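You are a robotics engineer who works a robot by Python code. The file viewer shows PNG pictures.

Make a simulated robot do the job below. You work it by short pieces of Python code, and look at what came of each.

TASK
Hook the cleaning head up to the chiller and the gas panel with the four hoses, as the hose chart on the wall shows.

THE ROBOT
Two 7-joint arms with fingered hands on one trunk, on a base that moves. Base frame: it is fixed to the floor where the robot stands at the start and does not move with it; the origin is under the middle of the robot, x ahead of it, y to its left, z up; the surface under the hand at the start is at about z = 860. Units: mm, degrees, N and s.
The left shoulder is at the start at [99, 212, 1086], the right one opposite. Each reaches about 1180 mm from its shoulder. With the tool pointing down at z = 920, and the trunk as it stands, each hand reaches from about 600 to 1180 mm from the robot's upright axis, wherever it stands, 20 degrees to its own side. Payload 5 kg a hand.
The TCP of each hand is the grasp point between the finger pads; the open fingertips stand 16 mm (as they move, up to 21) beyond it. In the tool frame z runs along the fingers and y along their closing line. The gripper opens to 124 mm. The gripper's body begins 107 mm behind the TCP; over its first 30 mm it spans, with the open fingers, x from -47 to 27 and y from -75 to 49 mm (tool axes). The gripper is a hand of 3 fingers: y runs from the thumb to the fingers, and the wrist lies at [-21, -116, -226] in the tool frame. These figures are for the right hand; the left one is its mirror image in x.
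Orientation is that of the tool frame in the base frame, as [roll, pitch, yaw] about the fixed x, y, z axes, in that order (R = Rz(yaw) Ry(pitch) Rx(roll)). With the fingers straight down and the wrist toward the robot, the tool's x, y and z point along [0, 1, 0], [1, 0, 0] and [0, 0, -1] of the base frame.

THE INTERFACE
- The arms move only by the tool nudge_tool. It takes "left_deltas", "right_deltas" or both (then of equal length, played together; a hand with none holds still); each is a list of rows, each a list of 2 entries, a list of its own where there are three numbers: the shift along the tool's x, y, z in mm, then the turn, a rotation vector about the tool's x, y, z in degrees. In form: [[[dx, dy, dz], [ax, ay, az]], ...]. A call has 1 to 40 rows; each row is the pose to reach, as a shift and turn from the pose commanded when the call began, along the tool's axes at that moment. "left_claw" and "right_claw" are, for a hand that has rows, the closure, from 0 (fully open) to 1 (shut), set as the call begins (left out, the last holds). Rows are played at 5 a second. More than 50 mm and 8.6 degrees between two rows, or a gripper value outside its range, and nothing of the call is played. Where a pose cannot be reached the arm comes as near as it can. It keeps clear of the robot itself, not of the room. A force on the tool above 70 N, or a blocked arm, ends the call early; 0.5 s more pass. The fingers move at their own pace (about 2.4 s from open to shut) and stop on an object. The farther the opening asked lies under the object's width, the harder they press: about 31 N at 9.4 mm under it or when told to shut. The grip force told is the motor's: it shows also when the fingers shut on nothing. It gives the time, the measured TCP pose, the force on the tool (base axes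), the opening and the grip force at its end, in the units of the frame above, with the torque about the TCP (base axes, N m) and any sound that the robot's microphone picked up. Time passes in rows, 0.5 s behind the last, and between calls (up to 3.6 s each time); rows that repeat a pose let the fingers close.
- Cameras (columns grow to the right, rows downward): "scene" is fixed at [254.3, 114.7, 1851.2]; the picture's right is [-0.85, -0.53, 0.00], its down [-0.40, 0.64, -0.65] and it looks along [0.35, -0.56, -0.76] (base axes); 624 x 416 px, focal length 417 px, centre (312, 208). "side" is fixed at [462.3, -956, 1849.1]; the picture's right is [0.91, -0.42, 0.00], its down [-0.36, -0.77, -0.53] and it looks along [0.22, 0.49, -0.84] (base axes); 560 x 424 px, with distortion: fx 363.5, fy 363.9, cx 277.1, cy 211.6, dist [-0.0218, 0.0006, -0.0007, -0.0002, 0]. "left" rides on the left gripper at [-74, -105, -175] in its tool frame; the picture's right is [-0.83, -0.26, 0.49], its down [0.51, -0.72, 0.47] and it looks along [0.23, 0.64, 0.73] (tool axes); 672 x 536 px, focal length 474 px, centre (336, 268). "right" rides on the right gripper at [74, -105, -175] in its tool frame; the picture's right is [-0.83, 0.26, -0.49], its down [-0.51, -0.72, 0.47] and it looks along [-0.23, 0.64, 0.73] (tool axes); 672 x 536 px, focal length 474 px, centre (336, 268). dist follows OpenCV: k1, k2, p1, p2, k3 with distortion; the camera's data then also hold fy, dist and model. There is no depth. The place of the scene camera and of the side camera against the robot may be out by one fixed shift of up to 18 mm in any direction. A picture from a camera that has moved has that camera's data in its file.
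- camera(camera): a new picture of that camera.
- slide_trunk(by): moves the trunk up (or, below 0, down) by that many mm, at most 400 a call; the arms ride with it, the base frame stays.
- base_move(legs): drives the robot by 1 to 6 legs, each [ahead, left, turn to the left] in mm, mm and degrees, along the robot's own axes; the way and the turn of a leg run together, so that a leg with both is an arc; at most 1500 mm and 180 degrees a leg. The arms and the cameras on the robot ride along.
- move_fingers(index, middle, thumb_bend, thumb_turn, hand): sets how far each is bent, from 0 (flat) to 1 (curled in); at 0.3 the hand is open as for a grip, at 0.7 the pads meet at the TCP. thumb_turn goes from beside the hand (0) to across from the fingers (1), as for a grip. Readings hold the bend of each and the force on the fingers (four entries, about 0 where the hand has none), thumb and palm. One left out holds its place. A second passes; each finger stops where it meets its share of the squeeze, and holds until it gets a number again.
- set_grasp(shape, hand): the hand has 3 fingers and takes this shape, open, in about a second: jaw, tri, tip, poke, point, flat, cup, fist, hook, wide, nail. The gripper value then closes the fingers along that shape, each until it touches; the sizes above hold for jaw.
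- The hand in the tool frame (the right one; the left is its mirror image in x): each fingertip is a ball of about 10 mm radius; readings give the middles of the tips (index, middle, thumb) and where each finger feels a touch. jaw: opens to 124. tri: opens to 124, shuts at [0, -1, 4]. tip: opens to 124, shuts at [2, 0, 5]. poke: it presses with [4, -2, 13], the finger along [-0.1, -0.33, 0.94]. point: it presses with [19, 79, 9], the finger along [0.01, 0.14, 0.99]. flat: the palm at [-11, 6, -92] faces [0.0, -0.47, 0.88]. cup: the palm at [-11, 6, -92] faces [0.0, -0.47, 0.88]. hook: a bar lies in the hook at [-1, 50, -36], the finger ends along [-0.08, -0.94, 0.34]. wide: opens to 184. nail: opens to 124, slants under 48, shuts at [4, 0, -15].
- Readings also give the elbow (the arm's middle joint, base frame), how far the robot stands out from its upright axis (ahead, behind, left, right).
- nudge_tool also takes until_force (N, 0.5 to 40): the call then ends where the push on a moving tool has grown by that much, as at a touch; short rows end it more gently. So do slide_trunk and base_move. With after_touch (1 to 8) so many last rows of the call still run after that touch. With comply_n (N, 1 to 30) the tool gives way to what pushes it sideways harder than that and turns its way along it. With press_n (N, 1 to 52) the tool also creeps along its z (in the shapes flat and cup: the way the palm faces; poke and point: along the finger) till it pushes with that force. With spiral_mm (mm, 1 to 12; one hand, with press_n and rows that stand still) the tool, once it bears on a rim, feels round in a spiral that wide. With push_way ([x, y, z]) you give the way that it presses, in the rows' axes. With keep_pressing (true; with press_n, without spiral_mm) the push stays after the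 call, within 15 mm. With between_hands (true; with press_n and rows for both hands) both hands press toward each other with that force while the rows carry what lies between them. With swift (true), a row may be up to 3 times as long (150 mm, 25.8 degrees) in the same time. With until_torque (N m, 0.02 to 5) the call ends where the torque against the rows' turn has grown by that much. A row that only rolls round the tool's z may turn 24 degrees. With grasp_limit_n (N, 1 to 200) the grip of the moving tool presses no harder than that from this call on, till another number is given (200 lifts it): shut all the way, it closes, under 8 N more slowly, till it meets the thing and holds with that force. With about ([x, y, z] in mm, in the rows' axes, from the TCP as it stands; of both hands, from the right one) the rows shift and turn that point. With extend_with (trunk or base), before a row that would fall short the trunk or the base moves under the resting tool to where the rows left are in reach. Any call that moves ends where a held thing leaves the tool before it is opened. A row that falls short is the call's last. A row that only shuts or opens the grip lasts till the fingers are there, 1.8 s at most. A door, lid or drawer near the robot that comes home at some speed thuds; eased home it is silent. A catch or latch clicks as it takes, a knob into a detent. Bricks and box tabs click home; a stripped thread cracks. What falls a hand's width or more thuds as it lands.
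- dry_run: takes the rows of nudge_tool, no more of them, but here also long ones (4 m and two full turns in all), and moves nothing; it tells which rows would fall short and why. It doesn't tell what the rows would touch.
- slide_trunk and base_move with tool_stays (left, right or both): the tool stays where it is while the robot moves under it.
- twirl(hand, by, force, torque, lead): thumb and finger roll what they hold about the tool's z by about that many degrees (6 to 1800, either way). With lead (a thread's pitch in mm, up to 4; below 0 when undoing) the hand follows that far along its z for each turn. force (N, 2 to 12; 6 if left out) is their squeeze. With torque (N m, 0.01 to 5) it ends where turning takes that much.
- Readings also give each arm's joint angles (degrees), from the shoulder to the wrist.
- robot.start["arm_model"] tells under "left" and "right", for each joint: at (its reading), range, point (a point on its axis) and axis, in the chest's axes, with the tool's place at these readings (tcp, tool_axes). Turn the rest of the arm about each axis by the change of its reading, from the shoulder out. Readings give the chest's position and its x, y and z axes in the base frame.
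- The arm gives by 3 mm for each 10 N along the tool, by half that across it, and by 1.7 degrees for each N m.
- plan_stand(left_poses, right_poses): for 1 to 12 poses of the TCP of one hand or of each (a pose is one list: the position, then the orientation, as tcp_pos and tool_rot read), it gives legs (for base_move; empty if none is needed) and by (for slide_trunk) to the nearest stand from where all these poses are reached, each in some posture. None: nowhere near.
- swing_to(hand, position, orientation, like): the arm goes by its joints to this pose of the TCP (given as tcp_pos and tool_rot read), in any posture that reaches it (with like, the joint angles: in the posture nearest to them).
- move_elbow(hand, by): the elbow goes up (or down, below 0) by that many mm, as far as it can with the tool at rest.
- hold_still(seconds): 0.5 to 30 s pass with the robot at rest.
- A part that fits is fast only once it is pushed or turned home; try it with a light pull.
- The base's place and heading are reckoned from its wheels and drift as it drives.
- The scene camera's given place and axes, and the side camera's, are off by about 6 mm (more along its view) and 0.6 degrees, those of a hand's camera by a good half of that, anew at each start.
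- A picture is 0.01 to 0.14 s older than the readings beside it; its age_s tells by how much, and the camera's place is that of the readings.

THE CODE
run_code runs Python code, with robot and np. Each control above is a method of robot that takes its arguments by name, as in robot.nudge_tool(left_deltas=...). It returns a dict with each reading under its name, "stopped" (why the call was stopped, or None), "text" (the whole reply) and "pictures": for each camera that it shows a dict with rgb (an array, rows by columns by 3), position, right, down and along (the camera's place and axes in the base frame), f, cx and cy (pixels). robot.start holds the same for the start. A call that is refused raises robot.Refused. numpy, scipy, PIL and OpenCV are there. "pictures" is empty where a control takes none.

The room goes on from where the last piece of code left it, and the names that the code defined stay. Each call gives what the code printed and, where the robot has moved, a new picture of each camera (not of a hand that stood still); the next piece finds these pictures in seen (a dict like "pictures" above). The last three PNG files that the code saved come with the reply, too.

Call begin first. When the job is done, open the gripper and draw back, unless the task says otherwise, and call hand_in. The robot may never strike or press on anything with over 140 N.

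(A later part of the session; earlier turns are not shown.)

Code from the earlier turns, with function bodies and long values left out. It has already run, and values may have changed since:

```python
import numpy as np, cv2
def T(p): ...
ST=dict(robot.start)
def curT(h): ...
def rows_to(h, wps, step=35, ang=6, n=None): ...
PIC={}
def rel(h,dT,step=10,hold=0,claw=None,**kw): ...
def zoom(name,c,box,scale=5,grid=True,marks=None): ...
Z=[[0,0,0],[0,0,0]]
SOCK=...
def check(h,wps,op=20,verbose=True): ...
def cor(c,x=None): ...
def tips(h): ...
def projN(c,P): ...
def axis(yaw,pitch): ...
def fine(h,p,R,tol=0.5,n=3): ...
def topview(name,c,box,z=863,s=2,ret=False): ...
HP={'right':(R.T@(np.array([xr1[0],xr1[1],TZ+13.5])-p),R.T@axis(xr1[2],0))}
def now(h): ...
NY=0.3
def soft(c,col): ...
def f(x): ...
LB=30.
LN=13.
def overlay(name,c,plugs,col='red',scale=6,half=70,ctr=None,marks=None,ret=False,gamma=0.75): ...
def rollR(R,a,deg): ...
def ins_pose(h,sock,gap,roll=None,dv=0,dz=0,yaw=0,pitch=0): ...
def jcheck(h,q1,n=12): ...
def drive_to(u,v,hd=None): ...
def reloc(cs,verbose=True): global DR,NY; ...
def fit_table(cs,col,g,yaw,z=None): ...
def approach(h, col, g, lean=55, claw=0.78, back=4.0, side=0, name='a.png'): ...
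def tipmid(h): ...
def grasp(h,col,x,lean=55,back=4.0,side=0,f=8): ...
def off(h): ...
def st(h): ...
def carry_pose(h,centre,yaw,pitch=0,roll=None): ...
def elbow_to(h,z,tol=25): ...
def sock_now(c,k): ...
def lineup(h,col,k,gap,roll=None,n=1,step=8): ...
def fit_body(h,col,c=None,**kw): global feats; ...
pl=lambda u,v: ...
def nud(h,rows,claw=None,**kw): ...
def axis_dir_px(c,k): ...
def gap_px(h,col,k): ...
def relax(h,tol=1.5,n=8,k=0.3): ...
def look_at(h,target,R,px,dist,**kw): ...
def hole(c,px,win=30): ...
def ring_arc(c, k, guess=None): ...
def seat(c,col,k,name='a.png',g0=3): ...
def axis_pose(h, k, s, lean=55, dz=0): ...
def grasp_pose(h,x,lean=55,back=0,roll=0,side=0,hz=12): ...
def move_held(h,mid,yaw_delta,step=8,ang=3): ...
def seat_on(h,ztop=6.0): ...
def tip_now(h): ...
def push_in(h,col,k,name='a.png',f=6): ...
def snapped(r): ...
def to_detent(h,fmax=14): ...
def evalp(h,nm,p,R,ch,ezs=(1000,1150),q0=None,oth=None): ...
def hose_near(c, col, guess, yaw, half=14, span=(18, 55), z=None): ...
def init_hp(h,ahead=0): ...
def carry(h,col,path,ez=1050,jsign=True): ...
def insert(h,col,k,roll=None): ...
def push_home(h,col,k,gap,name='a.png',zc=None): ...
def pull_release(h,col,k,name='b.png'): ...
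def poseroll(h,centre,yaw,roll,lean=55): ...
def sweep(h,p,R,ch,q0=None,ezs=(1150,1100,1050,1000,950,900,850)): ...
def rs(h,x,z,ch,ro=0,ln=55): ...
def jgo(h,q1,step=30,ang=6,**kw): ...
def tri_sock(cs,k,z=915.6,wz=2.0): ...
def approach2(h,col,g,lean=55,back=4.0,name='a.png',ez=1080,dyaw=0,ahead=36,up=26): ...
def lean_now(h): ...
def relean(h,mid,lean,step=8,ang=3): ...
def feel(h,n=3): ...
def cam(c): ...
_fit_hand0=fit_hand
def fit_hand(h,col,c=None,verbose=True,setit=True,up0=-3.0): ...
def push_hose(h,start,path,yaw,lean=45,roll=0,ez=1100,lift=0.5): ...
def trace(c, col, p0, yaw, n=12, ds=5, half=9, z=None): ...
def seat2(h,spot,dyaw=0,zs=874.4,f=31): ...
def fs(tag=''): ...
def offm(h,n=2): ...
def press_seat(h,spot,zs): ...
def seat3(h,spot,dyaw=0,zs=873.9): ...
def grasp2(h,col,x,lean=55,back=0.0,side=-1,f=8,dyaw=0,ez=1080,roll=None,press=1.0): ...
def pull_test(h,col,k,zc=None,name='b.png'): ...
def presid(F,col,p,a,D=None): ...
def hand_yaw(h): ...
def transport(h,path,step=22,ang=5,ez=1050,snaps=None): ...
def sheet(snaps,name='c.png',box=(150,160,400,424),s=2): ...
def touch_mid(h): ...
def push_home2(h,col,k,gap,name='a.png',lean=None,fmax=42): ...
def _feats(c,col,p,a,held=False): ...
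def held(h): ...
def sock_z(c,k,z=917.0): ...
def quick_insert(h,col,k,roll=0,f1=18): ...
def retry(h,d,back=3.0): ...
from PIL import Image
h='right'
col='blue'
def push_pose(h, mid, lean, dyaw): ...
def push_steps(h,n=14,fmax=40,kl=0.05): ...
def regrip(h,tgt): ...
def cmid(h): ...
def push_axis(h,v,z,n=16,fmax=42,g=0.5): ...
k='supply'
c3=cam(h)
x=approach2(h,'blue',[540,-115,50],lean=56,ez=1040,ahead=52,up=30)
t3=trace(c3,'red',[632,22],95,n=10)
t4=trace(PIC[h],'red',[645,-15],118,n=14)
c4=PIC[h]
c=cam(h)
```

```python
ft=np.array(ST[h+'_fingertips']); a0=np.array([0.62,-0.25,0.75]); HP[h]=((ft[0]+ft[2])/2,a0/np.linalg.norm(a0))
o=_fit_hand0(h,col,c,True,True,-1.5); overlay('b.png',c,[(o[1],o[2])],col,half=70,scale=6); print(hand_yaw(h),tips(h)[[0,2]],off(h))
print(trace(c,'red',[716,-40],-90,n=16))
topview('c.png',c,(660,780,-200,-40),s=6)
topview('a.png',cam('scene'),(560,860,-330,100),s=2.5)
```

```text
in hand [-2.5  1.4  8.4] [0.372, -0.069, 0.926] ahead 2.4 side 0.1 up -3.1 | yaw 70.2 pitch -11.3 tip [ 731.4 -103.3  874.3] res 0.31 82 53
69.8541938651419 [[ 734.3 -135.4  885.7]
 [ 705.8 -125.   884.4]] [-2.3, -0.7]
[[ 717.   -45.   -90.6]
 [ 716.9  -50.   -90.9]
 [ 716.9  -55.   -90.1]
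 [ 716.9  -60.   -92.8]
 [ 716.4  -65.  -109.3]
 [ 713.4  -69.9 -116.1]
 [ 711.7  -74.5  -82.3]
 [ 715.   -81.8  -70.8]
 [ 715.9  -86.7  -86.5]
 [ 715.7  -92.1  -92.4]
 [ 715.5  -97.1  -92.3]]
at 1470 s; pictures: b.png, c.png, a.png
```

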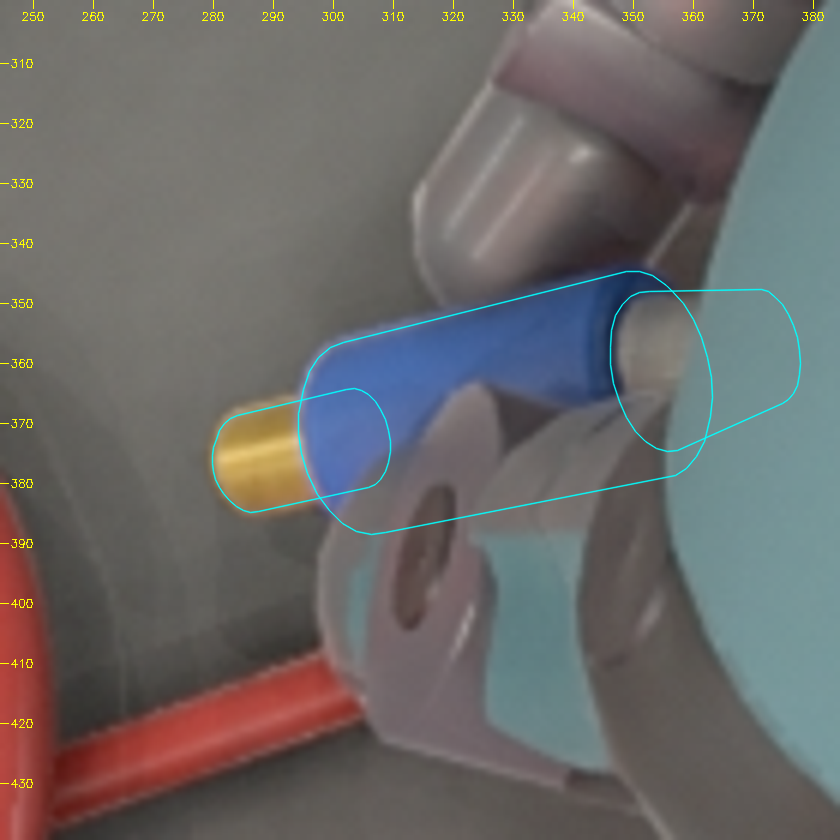

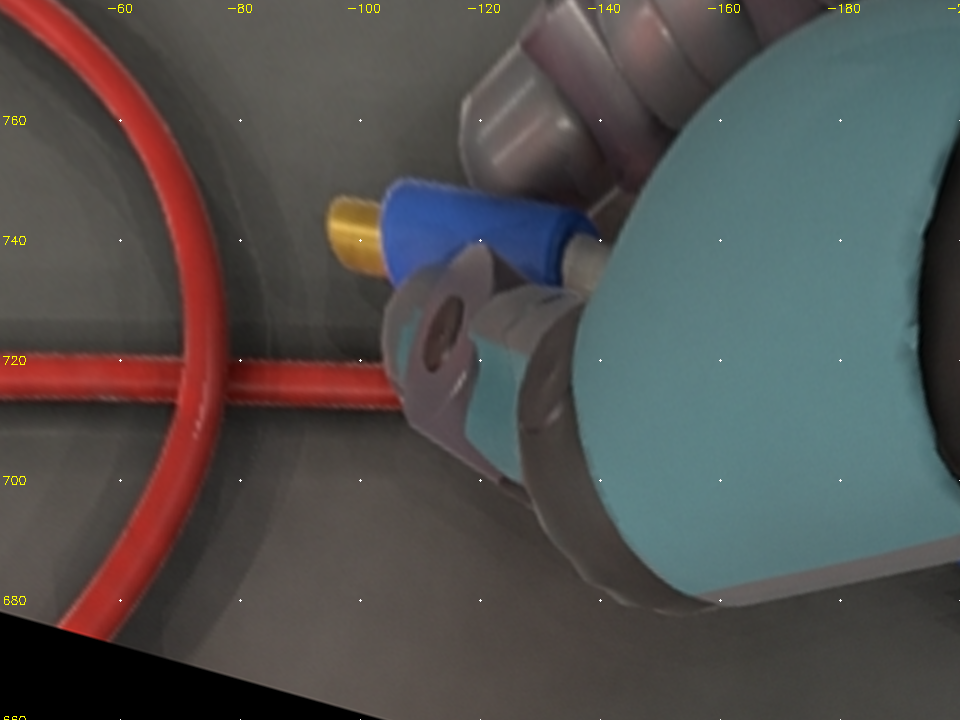

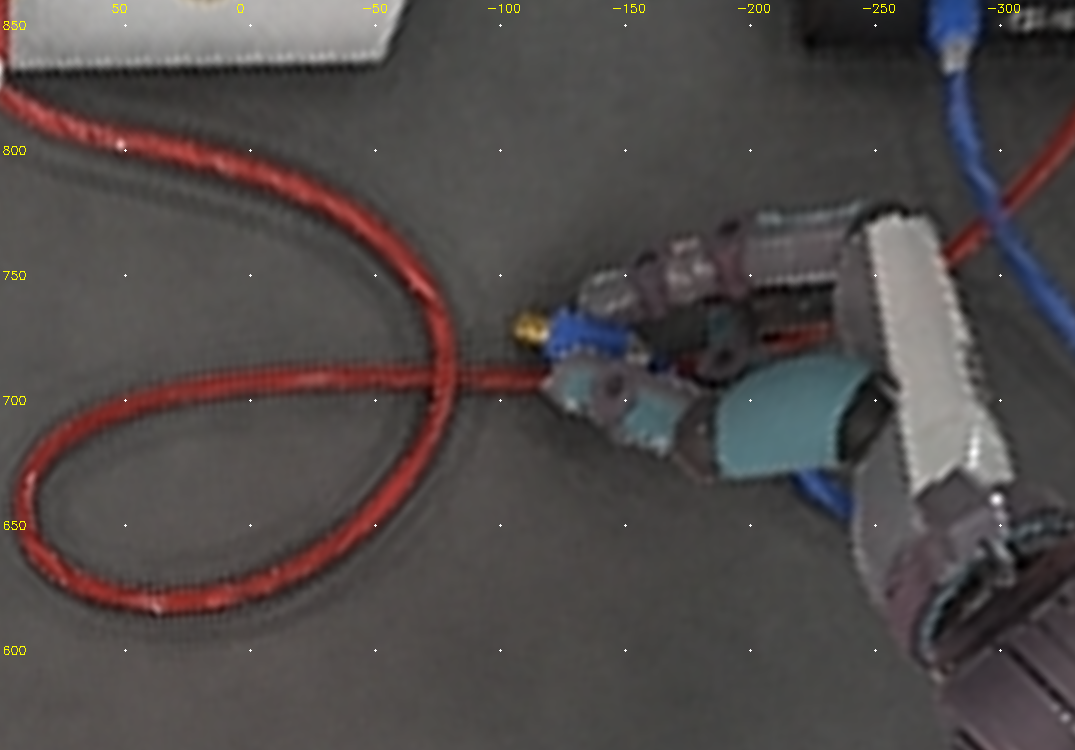

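```python
ok=seat3(h,[713.8,-131],0); print('seated',ok,held(h))
c=cam(h); ft=np.array(ST[h+'_fingertips']); a0=np.array([0.55,-0.1,0.82]); HP[h]=((ft[0]+ft[2])/2,a0/np.linalg.norm(a0))
o=_fit_hand0(h,col,c,True,True,0); overlay('b.png',c,[(o[1],o[2])],col,half=70,scale=6)
```

```text
STOP: stopped in row 7 (right hand): the force on the tool changed by as much as was asked; the comma
mid [ 713.5 -130.8  877.8] F [ 1.1 -1.6  1.4] off [-2.5, -1.1] w 8.8 gf 13.8 14.7 13.6
mid [ 713.3 -129.2  873.8] F [ 0.3 -0.4  0.5] off None w 13.3 gf 0.0 0.1 0.0
mid [ 712.6 -129.4  872.9] F [ 0.8  0.1 -0.2] off [0.3, 0.2] w 7.5 gf 14.1 15.3 15.3
mid [ 712.9 -129.6  884.8] F [-0.4 -0.8 -0.4] off [0.8, 1.6] w 7.9 gf 14.1 15.1 15.2
SEAT 0 1.1
mid [ 713.6 -129.   872.6] F [0.5 0.  1.1] off [1.1, 0.3] w 7.9 gf 14.1 15.3 15.6
mid [ 713.8 -132.2  873.6] F [0.2 0.4 0.1] off [2.4, 0.5] w 17.8 gf 2.8 1.3 1.2
mid [ 714.8 -132.1  878. ] F [ 1.2 -0.6  0.3] off [1.9, -0.2] w 17.8 gf 3.1 1.4 1.4
mid [ 715.2 -131.9  878.2] F [-0.1  0.6 -0.3] off [-0.6, -0.0] w 14.7 gf 14.7 11.9 11.9
mid [ 714.9 -131.4  888.8] F [-0.5 -1.  -1.4] off [0.0, -0.1] w 14.7 gf 13.8 11.9 11.9
SEAT 1 -0.13333333333333333
seated True True
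in hand [2.8 3.1 6.6] [0.418, -0.092, 0.904] ahead 2.9 side 0.9 up -0.1 | yaw 71.2 pitch -8.4 tip [ 726.8 -103.4  884. ] res 0.28 83 56
at 1486 s; pictures: scene, right, side, b.png
```

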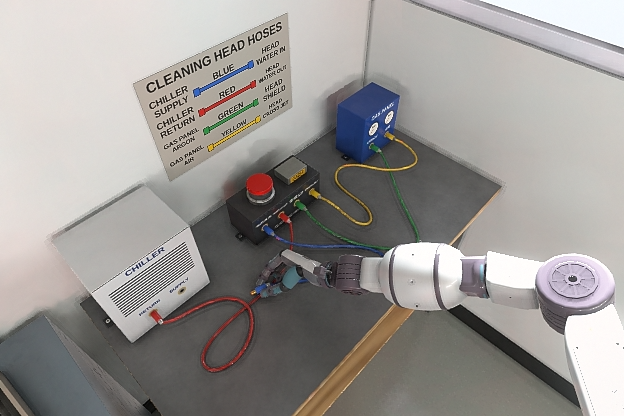

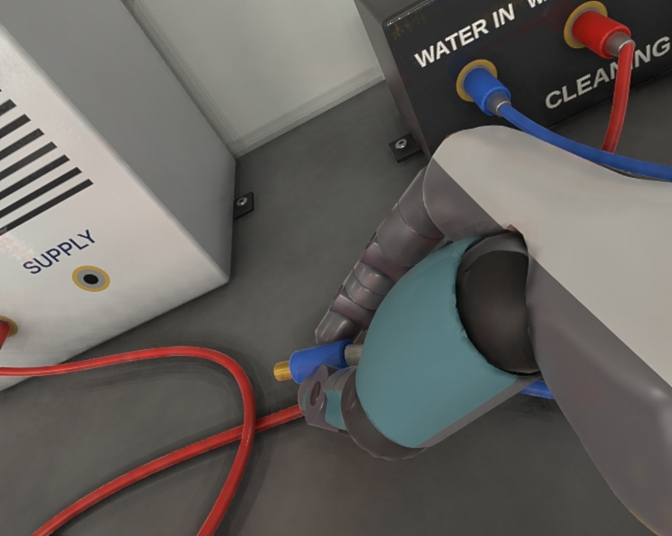

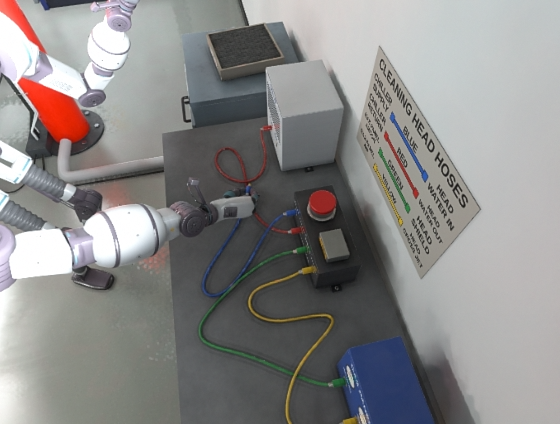

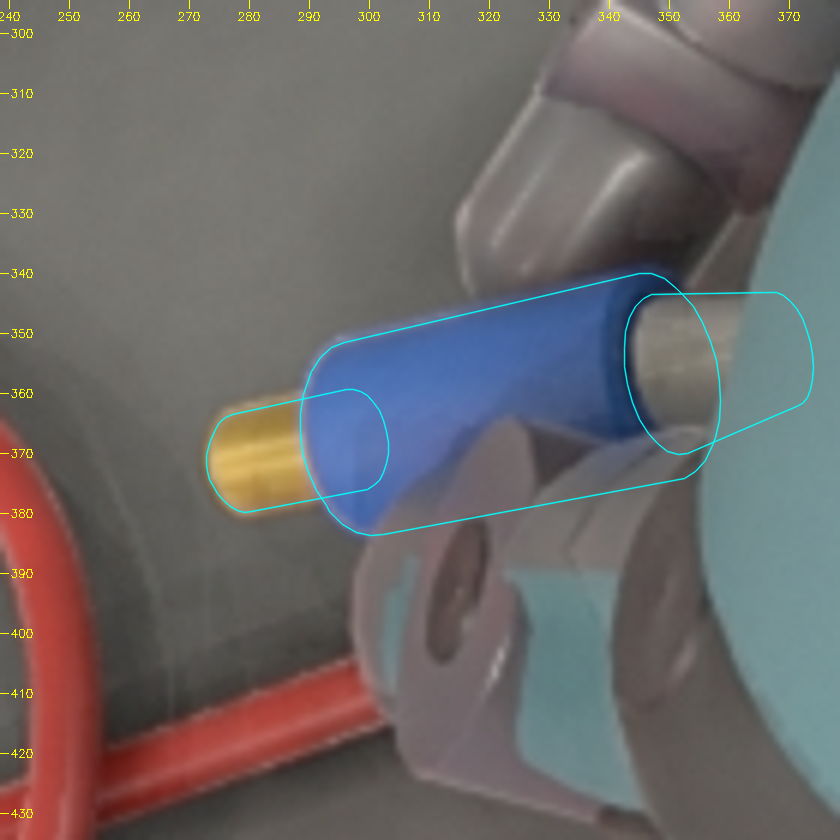

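```python
ok=transport(h,[([718,-112,925],58),([735,-35,932],27),([762,21,918],0)]); print('transported',ok)
if ok:
    fit_hand(h,col); pw,Rw=ins_pose(h,k,4,0,pitch=-1); check(h,[(pw,Rw)],op=14); print(np.degrees(np.arctan2(Rw[0,2],-Rw[2,2])))
c=cam(h); Image.fromarray(c['rgb']).save('a.png')
```

```text
mid [ 718.  -111.2  926.2] F [ 0.  -0.2 -0.5] off [-0.2, 0.9] w 14.3 gf 14.4 11.5 11.5
     [101.7, 39.6, -84.6, 92.3, 40.2, -28.9, 112.1] 1090.3690146553995 [(54, 'f', 'table'), (84, 'p', 'table')]
mid [735.7 -35.3 931.4] F [-0.1  0.6  0.6] off [-0.2, 0.6] w 14.3 gf 13.9 11.5 11.4
     [91.9, 23.2, -74.5, 98.0, 6.7, -75.7, 144.8] 1006.2080503129514 [(59, 'f', 'table'), (89, 'p', 'table')]
mid [762.1  20.9 917.9] F [-0.3 -0.4 -0.6] off [0.7, 0.8] w 14.2 gf 14.0 11.6 11.4
     [92.2, 3.2, -75.4, 80.6, -2.1, -101.3, 158.5] 993.6722804676672 [(46, 'f', 'table'), (64, 'fore', 'table')]
transported True
in hand [2.  2.1 5.1] [0.42, -0.099, 0.902] ahead 2.0 side 0.1 up -0.5 | yaw -0.7 pitch -8.3 tip [790.6  19.6 913.7] res 0.39 86 59
[804.9  24.1 917.9] ikerr 0.0 q [ 93.   1. -78.  72.  -8. -94. 163.] [(24, 'f', 'chiller'), (45, 'f', 'table'), (49, 'fore', 'table')]
63.949345242502545
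at 1492 s; pictures: scene, right, side, a.png
```

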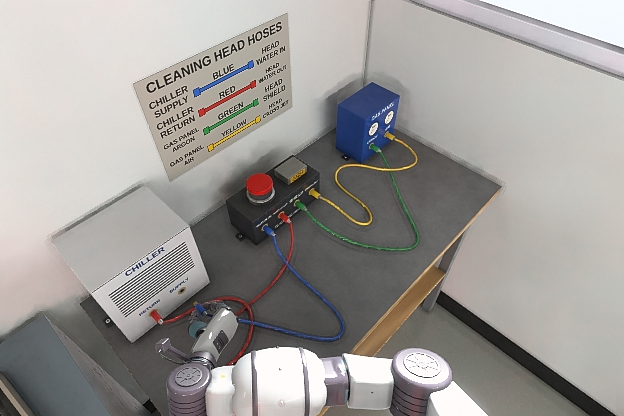

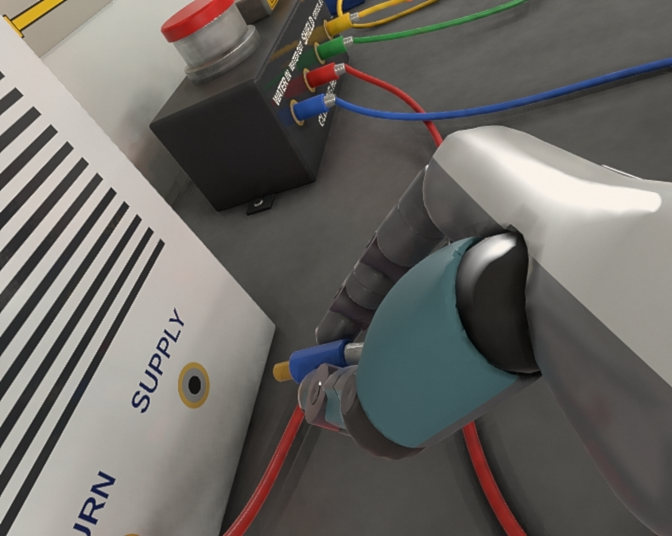

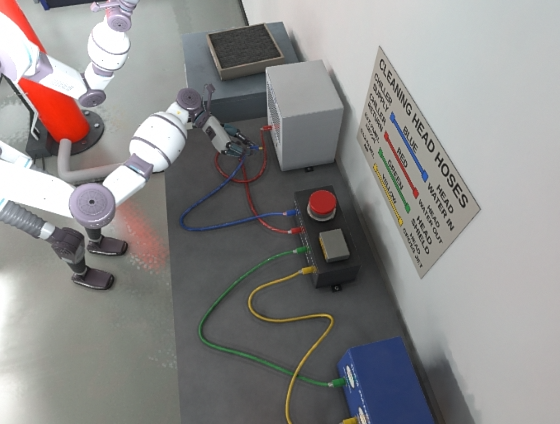

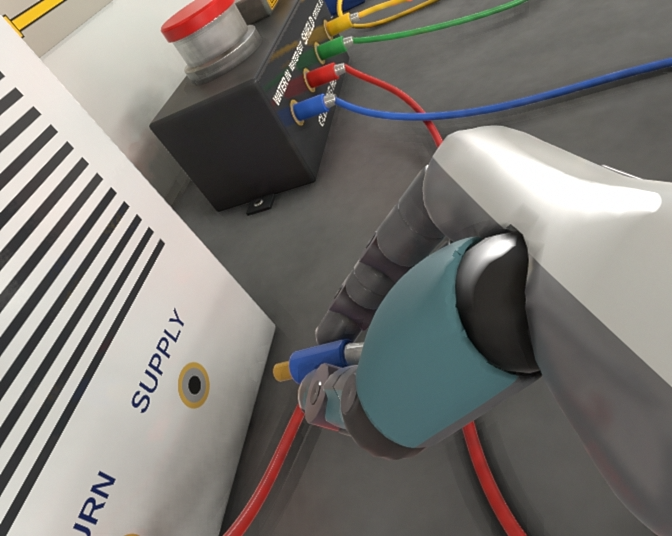

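```python
elbow_to(h,1030,25)
quick_insert(h,col,k); print(now(h),ST[h+'_joint angles'],cmid(h))
```

```text
in hand [3.7 3.9 7.7] [0.429, -0.114, 0.896] ahead 4.8 side 2.1 up 0.8 | yaw 0.2 pitch -7.4 tip [793.5  17.9 913.9] res 0.47 85 59
supply socket [843.7  21.2 917. ] moved [ 1.6 -0.5  0. ]
in hand [3.5 3.8 6.7] [0.416, -0.109, 0.903] ahead 3.9 side 0.7 up 0.2 | yaw -0.1 pitch -2.0 tip [825.5  21.6 916.3] res 0.38 85 59
supply socket [841.5  22.7 917. ] moved [-2.2  1.5  0. ]
  tip-sock [-15.9  -1.2  -0.7] off [0.7, 0.5] w 13.9 63.20070529833822
in hand [ 28.2 -49.3 -83.8] [0.862, -0.481, -0.162] ahead 62.5 side -31.0 up 7.8 | yaw 58.7 pitch 58.1 tip [ 743.5   93.7 1001.7] res 2.42 62 138
Traceback (most recent call last):
  File "code213", line 2, in <module>
    quick_insert(h,col,k); print(now(h),ST[h+'_joint angles'],cmid(h))
    ~~~~~~~~~~~~^^^^^^^^^
  File "code173", line 14, in quick_insert
    c,p,a,pts=fit_hand(h,col); sock_z(c,k)
              ~~~~~~~~^^^^^^^
  File "code133", line 15, in fit_hand
    HP[h]=old; raise Exception('bad fit')
               ^^^^^^^^^^^^^^^^^^^^^^^^^^
Exception: bad fit
at 1495 s; pictures: scene, right, side, b.png
```

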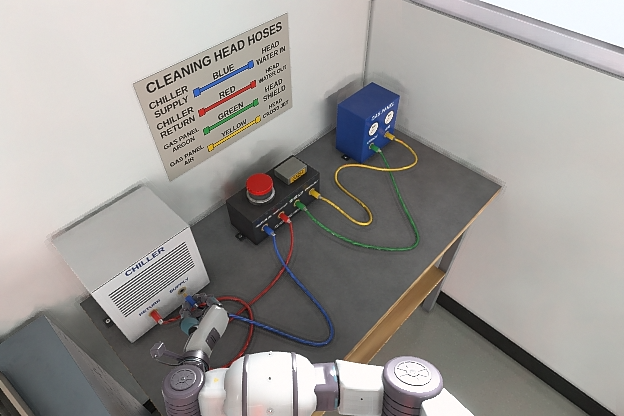

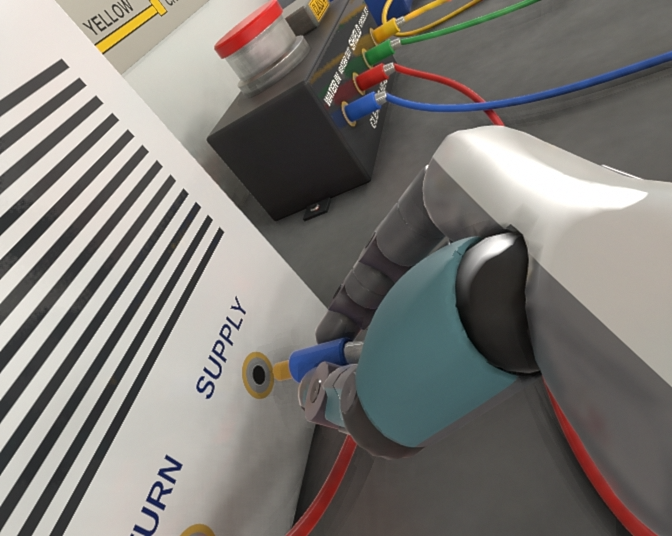

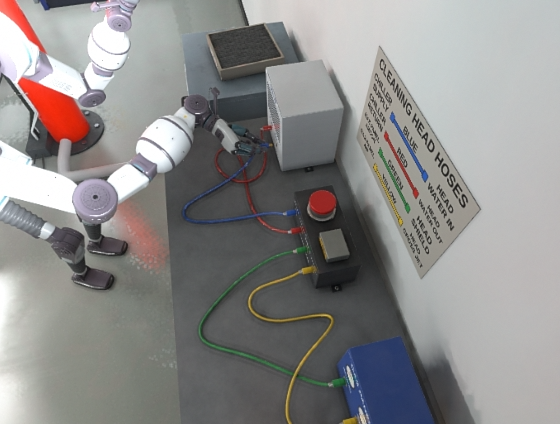

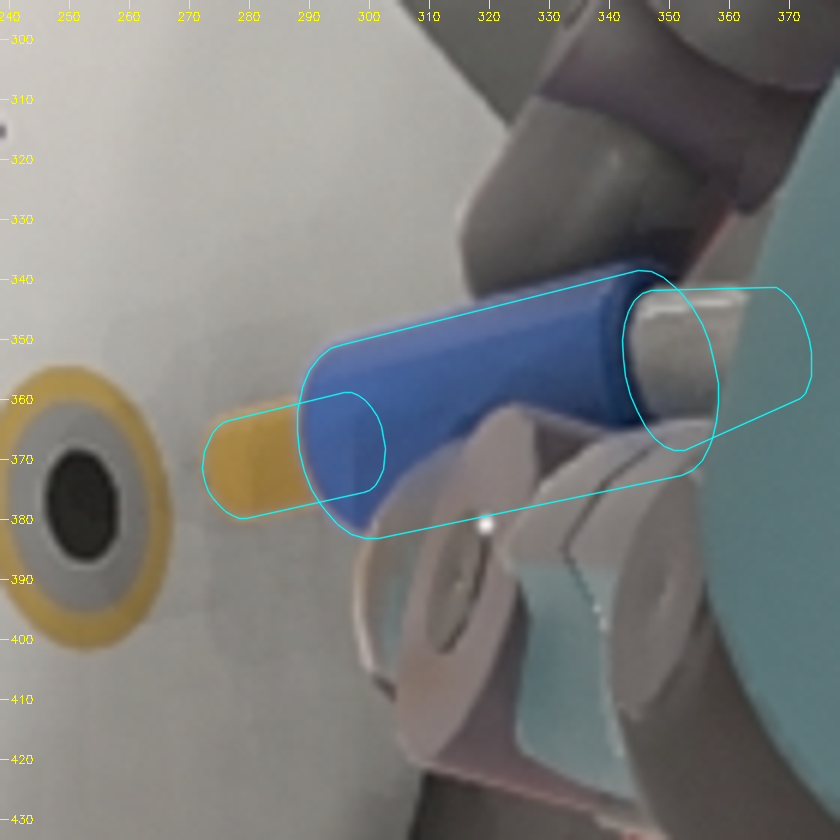

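```python
c=cam(h); zoom('b.png',c,(235,315,365,425),7); st(h)
p,R=curT(h); print('tip-sock',p+R@(HP[h][0]+HP[h][1]*(LB/2+LN))-SOCK[k])
pw,Rw=ins_pose(h,k,4,None,pitch=-1); rows=rows_to(h,[(pw,Rw)],4,2); nud(h,rows+[rows[-1]],claw=1.0,grasp_limit_n=31)
print('  err',fine(h,pw,Rw,tol=1.0,n=1)); m0=tipmid(h)
r=rel(h,axis(NY,0)*15,step=1.5,until_force=5); st(h); print('advanced',tipmid(h)-m0)
c=cam(h); zoom('a.png',c,(245,315,375,425),7); print(cmid(h))
```

```text
mid [798.2  24.1 915.4] F [-0.4 -0.5 -0.6] off [0.0, 0.2] w 13.9 gf 18.0 15.4 15.3
tip-sock [-12.4  -0.9  -1.3]
  err [ 0.4  0.5 -1.2]
STOP: stopped in row 7 (right hand): the force on the tool changed by as much as was asked; the comma
mid [812.2  27.3 916.9] F [-1.6  0.4 -0.3] off [-0.2, 1.1] w 11.0 gf 31.6 29.5 29.2
advanced [4.7 0.8 1.4]
[810.8  26.6 917.4]
at 1498 s; pictures: scene, right, side, b.png, a.png
```

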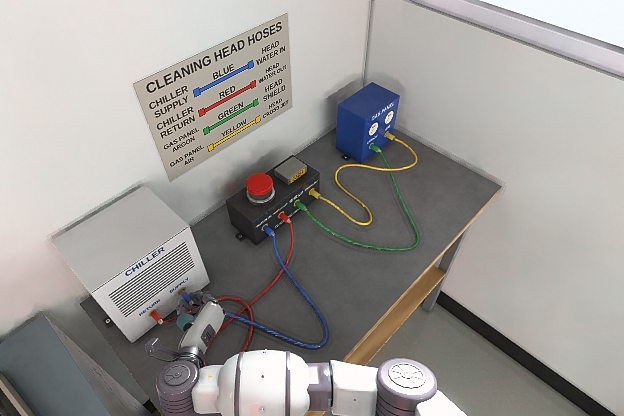

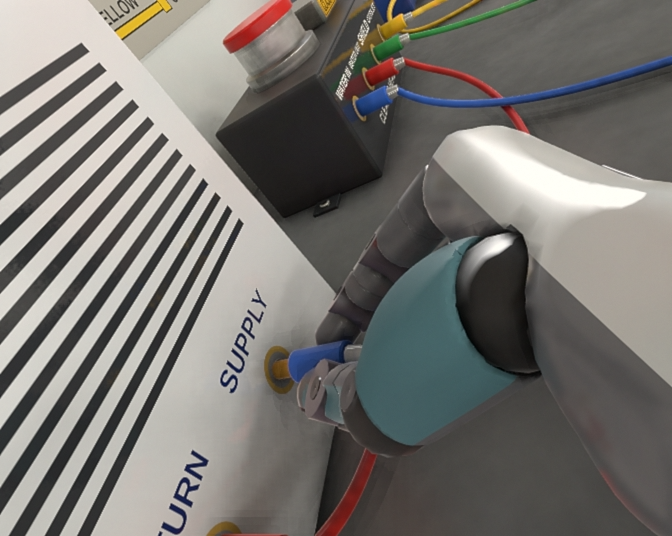

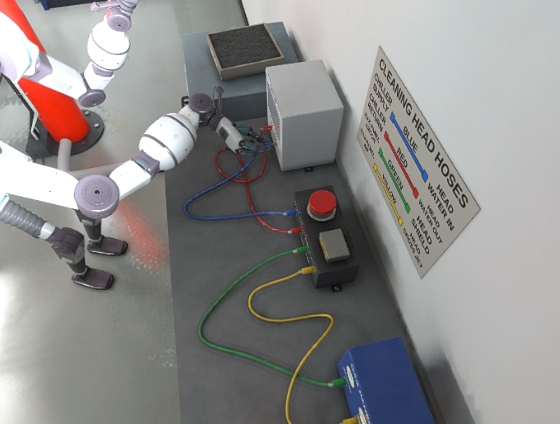

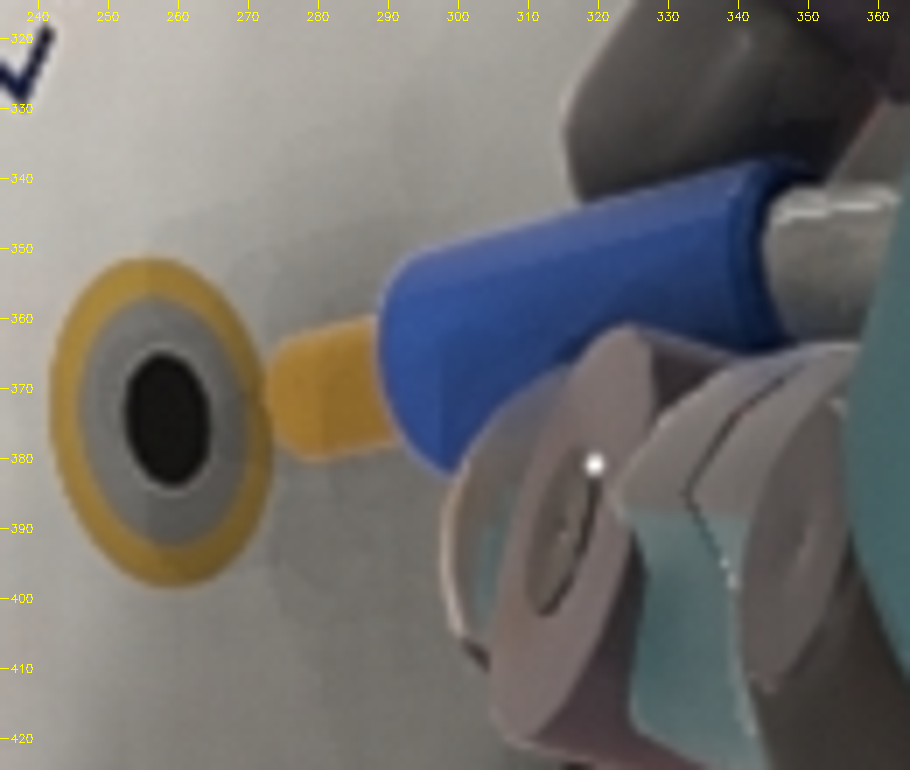

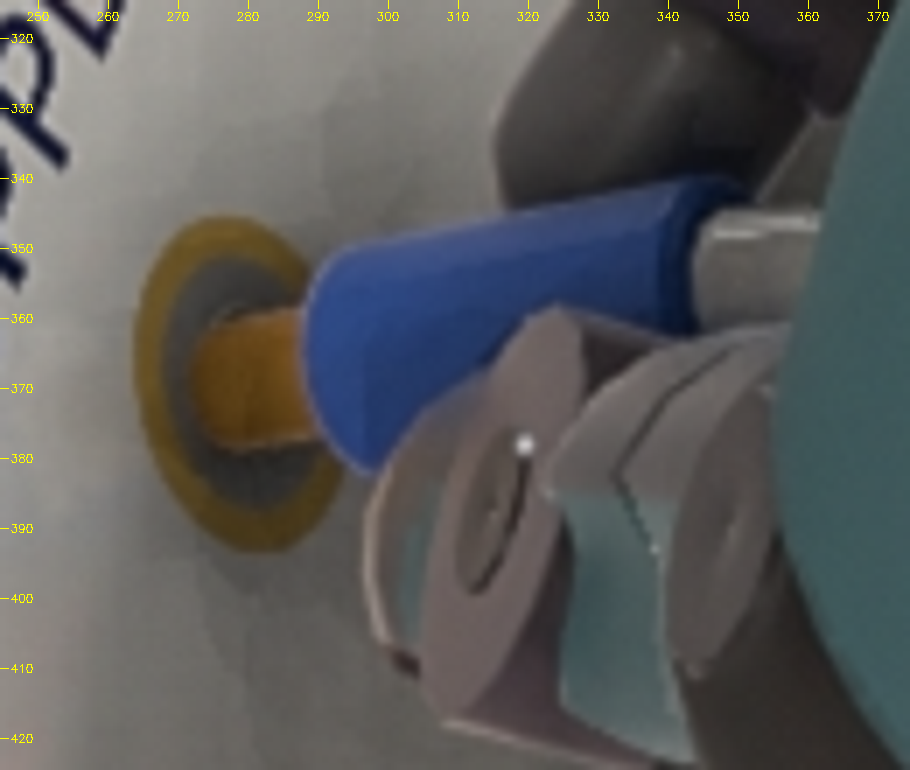

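```python
cc=cor(c); S0=SOCK[k].copy()
J=np.array([(projN(cc,[S0+d])[0]-projN(cc,[S0])[0]) for d in (np.array([0,1.,0]),np.array([0,0,1.]))]).T
print(J); d=np.linalg.solve(J,np.array([279.6-277.5,368.4-369.3])); print(d)
zoom('b.png',c,(258,340,308,398),14)
```

```text
[[-0.5 -1.2]
 [ 1.7 -1.1]]
[-1.3 -1.2]
at 1498 s; pictures: b.png
```

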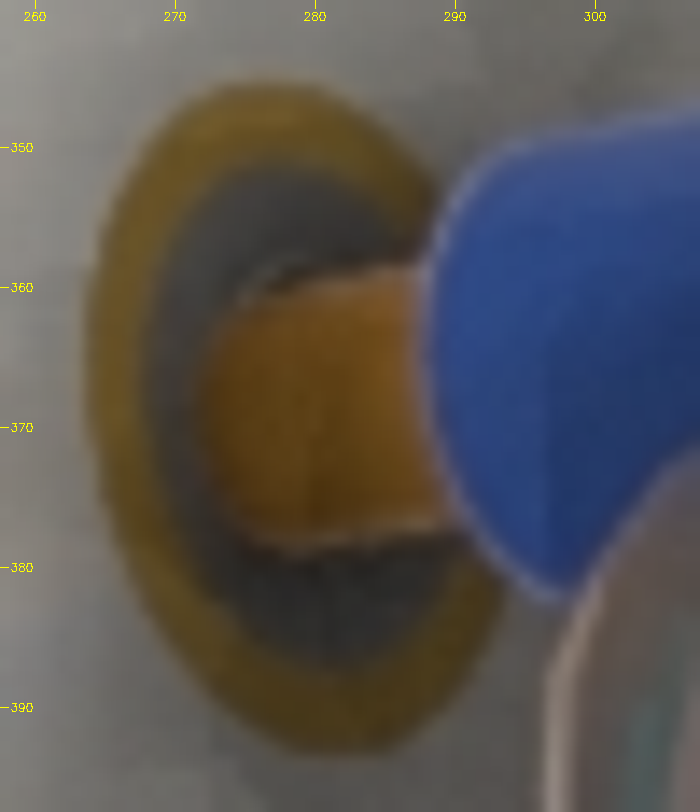

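```python
adv=retry(h,[0,-1.5,-1.1]); print(adv,cmid(h))
```

```text
STOP: stopped in row 5 (right hand): the force on the tool changed by as much as was asked; the comma
mid [812.1  25.9 916.8] F [-1.  -0.7  0.7] off [-0.3, 1.1] w 11.0 gf 31.2 29.5 29.4
moved [-0.1 -1.5 -0.1]
-0.08527279189460775 [810.9  25.2 917.2]
at 1501 s; pictures: scene, side, a.png
```

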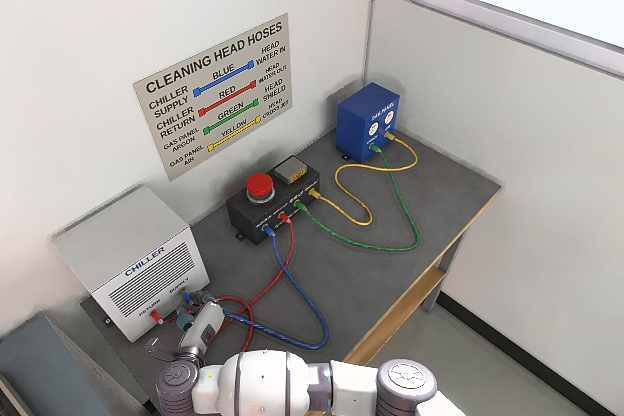

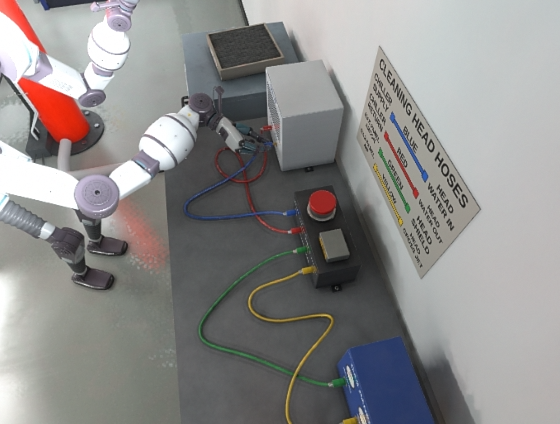

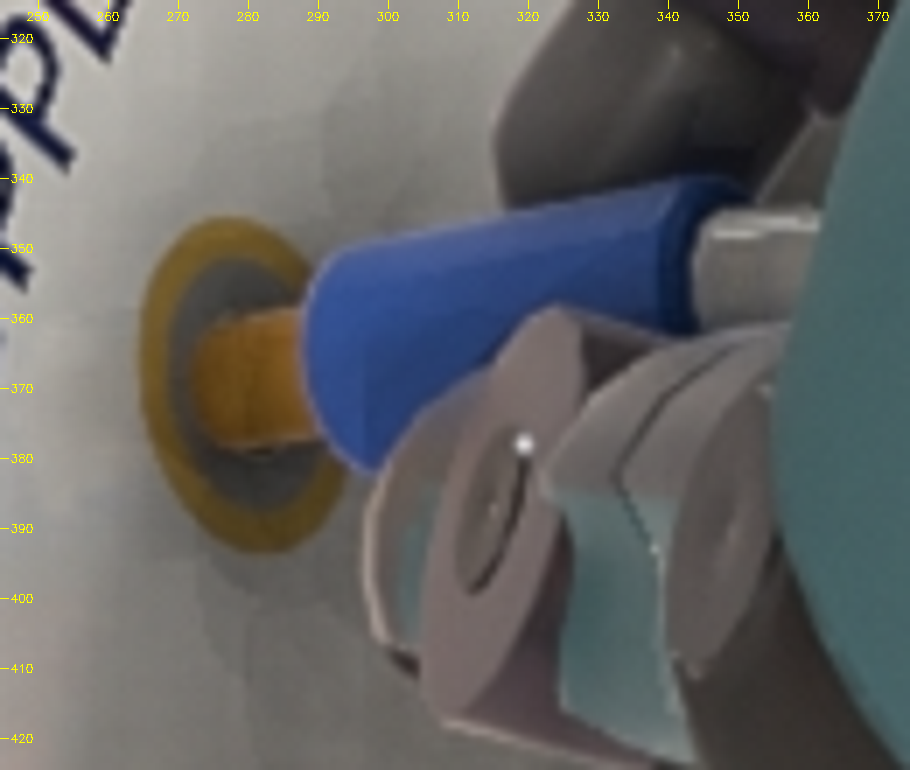

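```python
adv=retry(h,[0,-1.2,-2.2]); print(adv,cmid(h))
```

```text
STOP: stopped in row 5 (right hand): the force on the tool changed by as much as was asked; the comma
mid [813.   22.7 916.5] F [0.7 0.2 0.1] off [-0.0, 0.2] w 11.1 gf 31.5 30.1 30.4
moved [ 0.9 -3.2 -0.3]
0.8336108559590585 [812.2  22.7 916.6]
at 1504 s; pictures: scene, right, side, a.png
```

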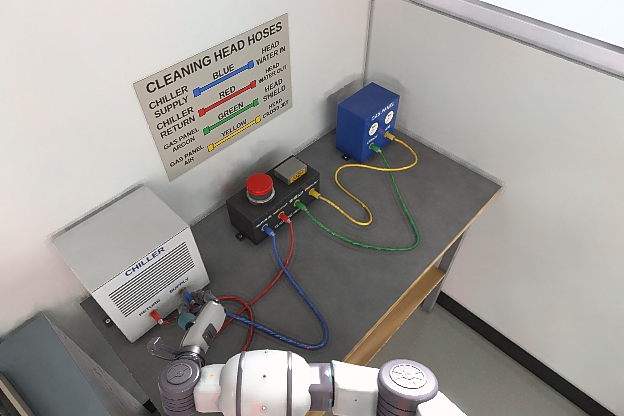

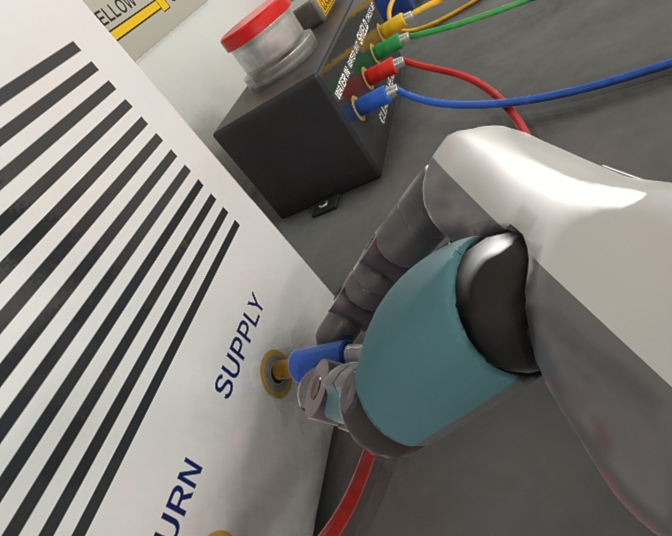

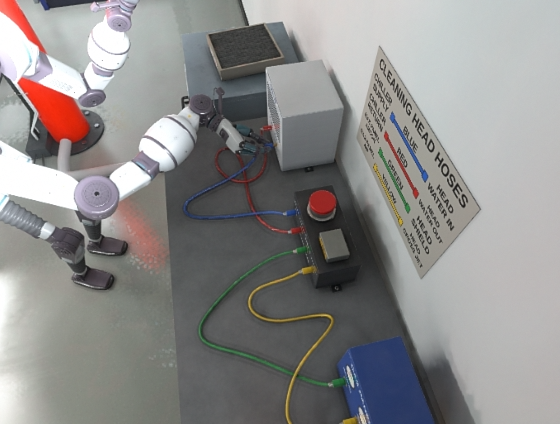

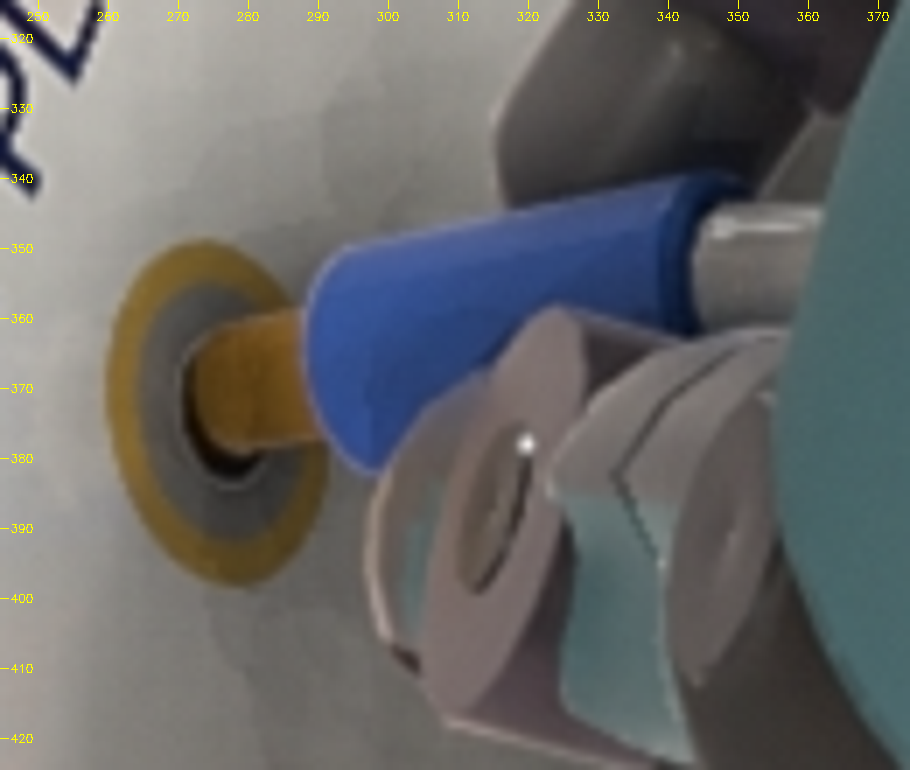

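```python
def ringc(c):
    im=np.asarray(c['rgb']).astype(float); y0,y1,x0,x1=335,410,245,300; s=im[y0:y1,x0:x1]
    sc=(s[...,0]+s[...,1])/2-s[...,2]; sc=cv2.resize(sc,None,fx=4,fy=4,interpolation=cv2.INTER_CUBIC); m=sc>28
    n,l,stt,_=cv2.connectedComponentsWithStats(m.astype(np.uint8)); i=1+np.argmax(stt[1:,4]); X,Y,W,H,_=stt[i]
    return np.array([x0+X/4-.5+16.6, y0+(Y+H/2)/4-.5]),H/4
def nipl(c):
    return np.array([277.3,368.9])
c=cam(h); print(ringc(c)); cc=cor(c)
Ju=projN(cc,[S0+[1,0,0]])[0]-projN(cc,[S0])[0]; print(Ju)
U0=812.6
def corr():
    c=cam(h); rc,H=ringc(c); dl=max(0,U0+0.0-tipmid(h)[0]); e=rc-Ju*dl-nipl(c); d=np.linalg.solve(J,e); print('ring',rc,H,'gap',round(dl,1),'d',d,tipmid(h)); return d
rel(h,[-2.5,0,0],step=1.5,hold=2)
for i in range(6):
    d=corr()
    if np.linalg.norm(d)<0.55: break
    rel(h,np.r_[0,np.clip(d*0.8,-2,2)],step=1,hold=2)
c=cam(h); zoom('a.png',c,(245,315,375,425),7)
```

```text
(array([275.9, 373.4]), np.float64(48.75))
[-1.6  0.3]
ring [273.1 373.2] 49.0 gap 1.8 d [2.3 0.2] [810.8  22.3 914.9]
ring [275.1 370.9] 48.25 gap 1.9 d [ 0.3 -0.8] [810.7  24.3 916.9]
ring [272.4 371.5] 48.5 gap 3.2 d [ 0.7 -0.3] [809.4  24.4 915.1]
ring [273.4 368.5] 48.0 gap 2.0 d [-0.2  0.7] [810.6  25.2 914.6]
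ring [272.9 368.6] 48.25 gap 2.1 d [0.  0.9] [810.5  25.1 914.6]
ring [274.9 370.8] 48.5 gap 2.4 d [-0.1 -1.1] [810.2  24.2 915.9]
at 1509 s; pictures: scene, side, a.png
```

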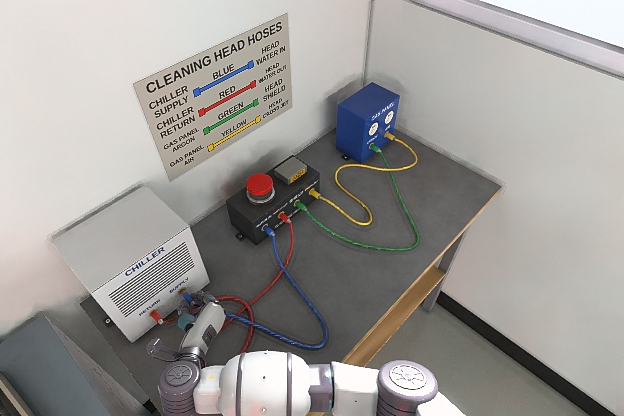

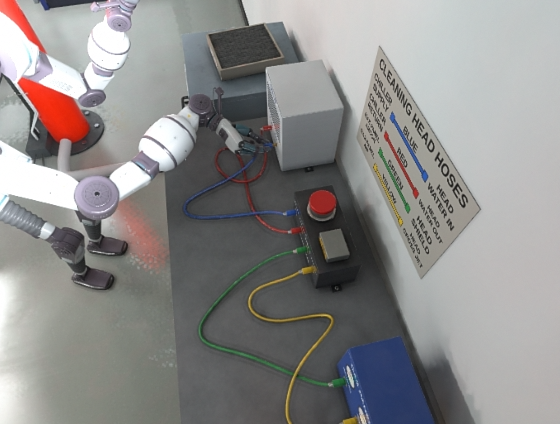

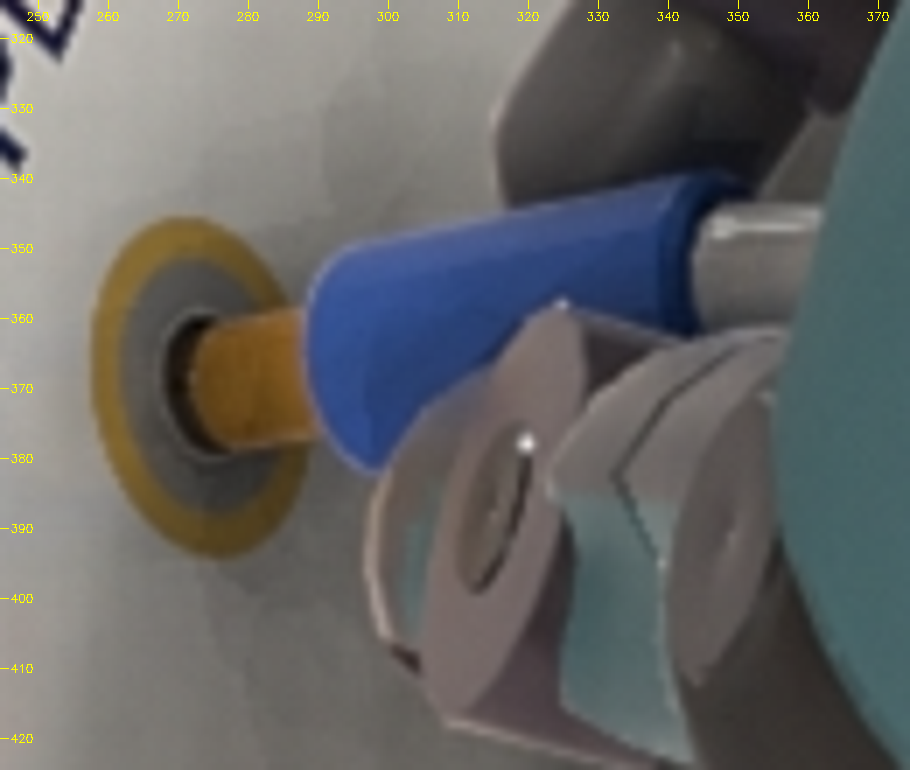

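```python
d=corr(); m0=tipmid(h)
r=rel(h,axis(NY,0)*12,step=1.2,until_force=5); st(h); print('advanced',tipmid(h)-m0,cmid(h))
c=cam(h); zoom('a.png',c,(245,315,375,425),7)
```

```text
ring [273.9 369.6] 48.25 gap 2.1 d [0.1 0.1] [810.5  25.4 913.8]
STOP: stopped in row 9 (right hand): the force on the tool changed by as much as was asked; the comma
mid [816.6  23.7 915.2] F [1.7 0.1 0.3] off [-1.0, -0.9] w 11.2 gf 31.4 30.5 30.3
advanced [ 6.1 -1.7  1.4] [815.1  23.3 914.2]
at 1512 s; pictures: scene, right, side, a.png
```

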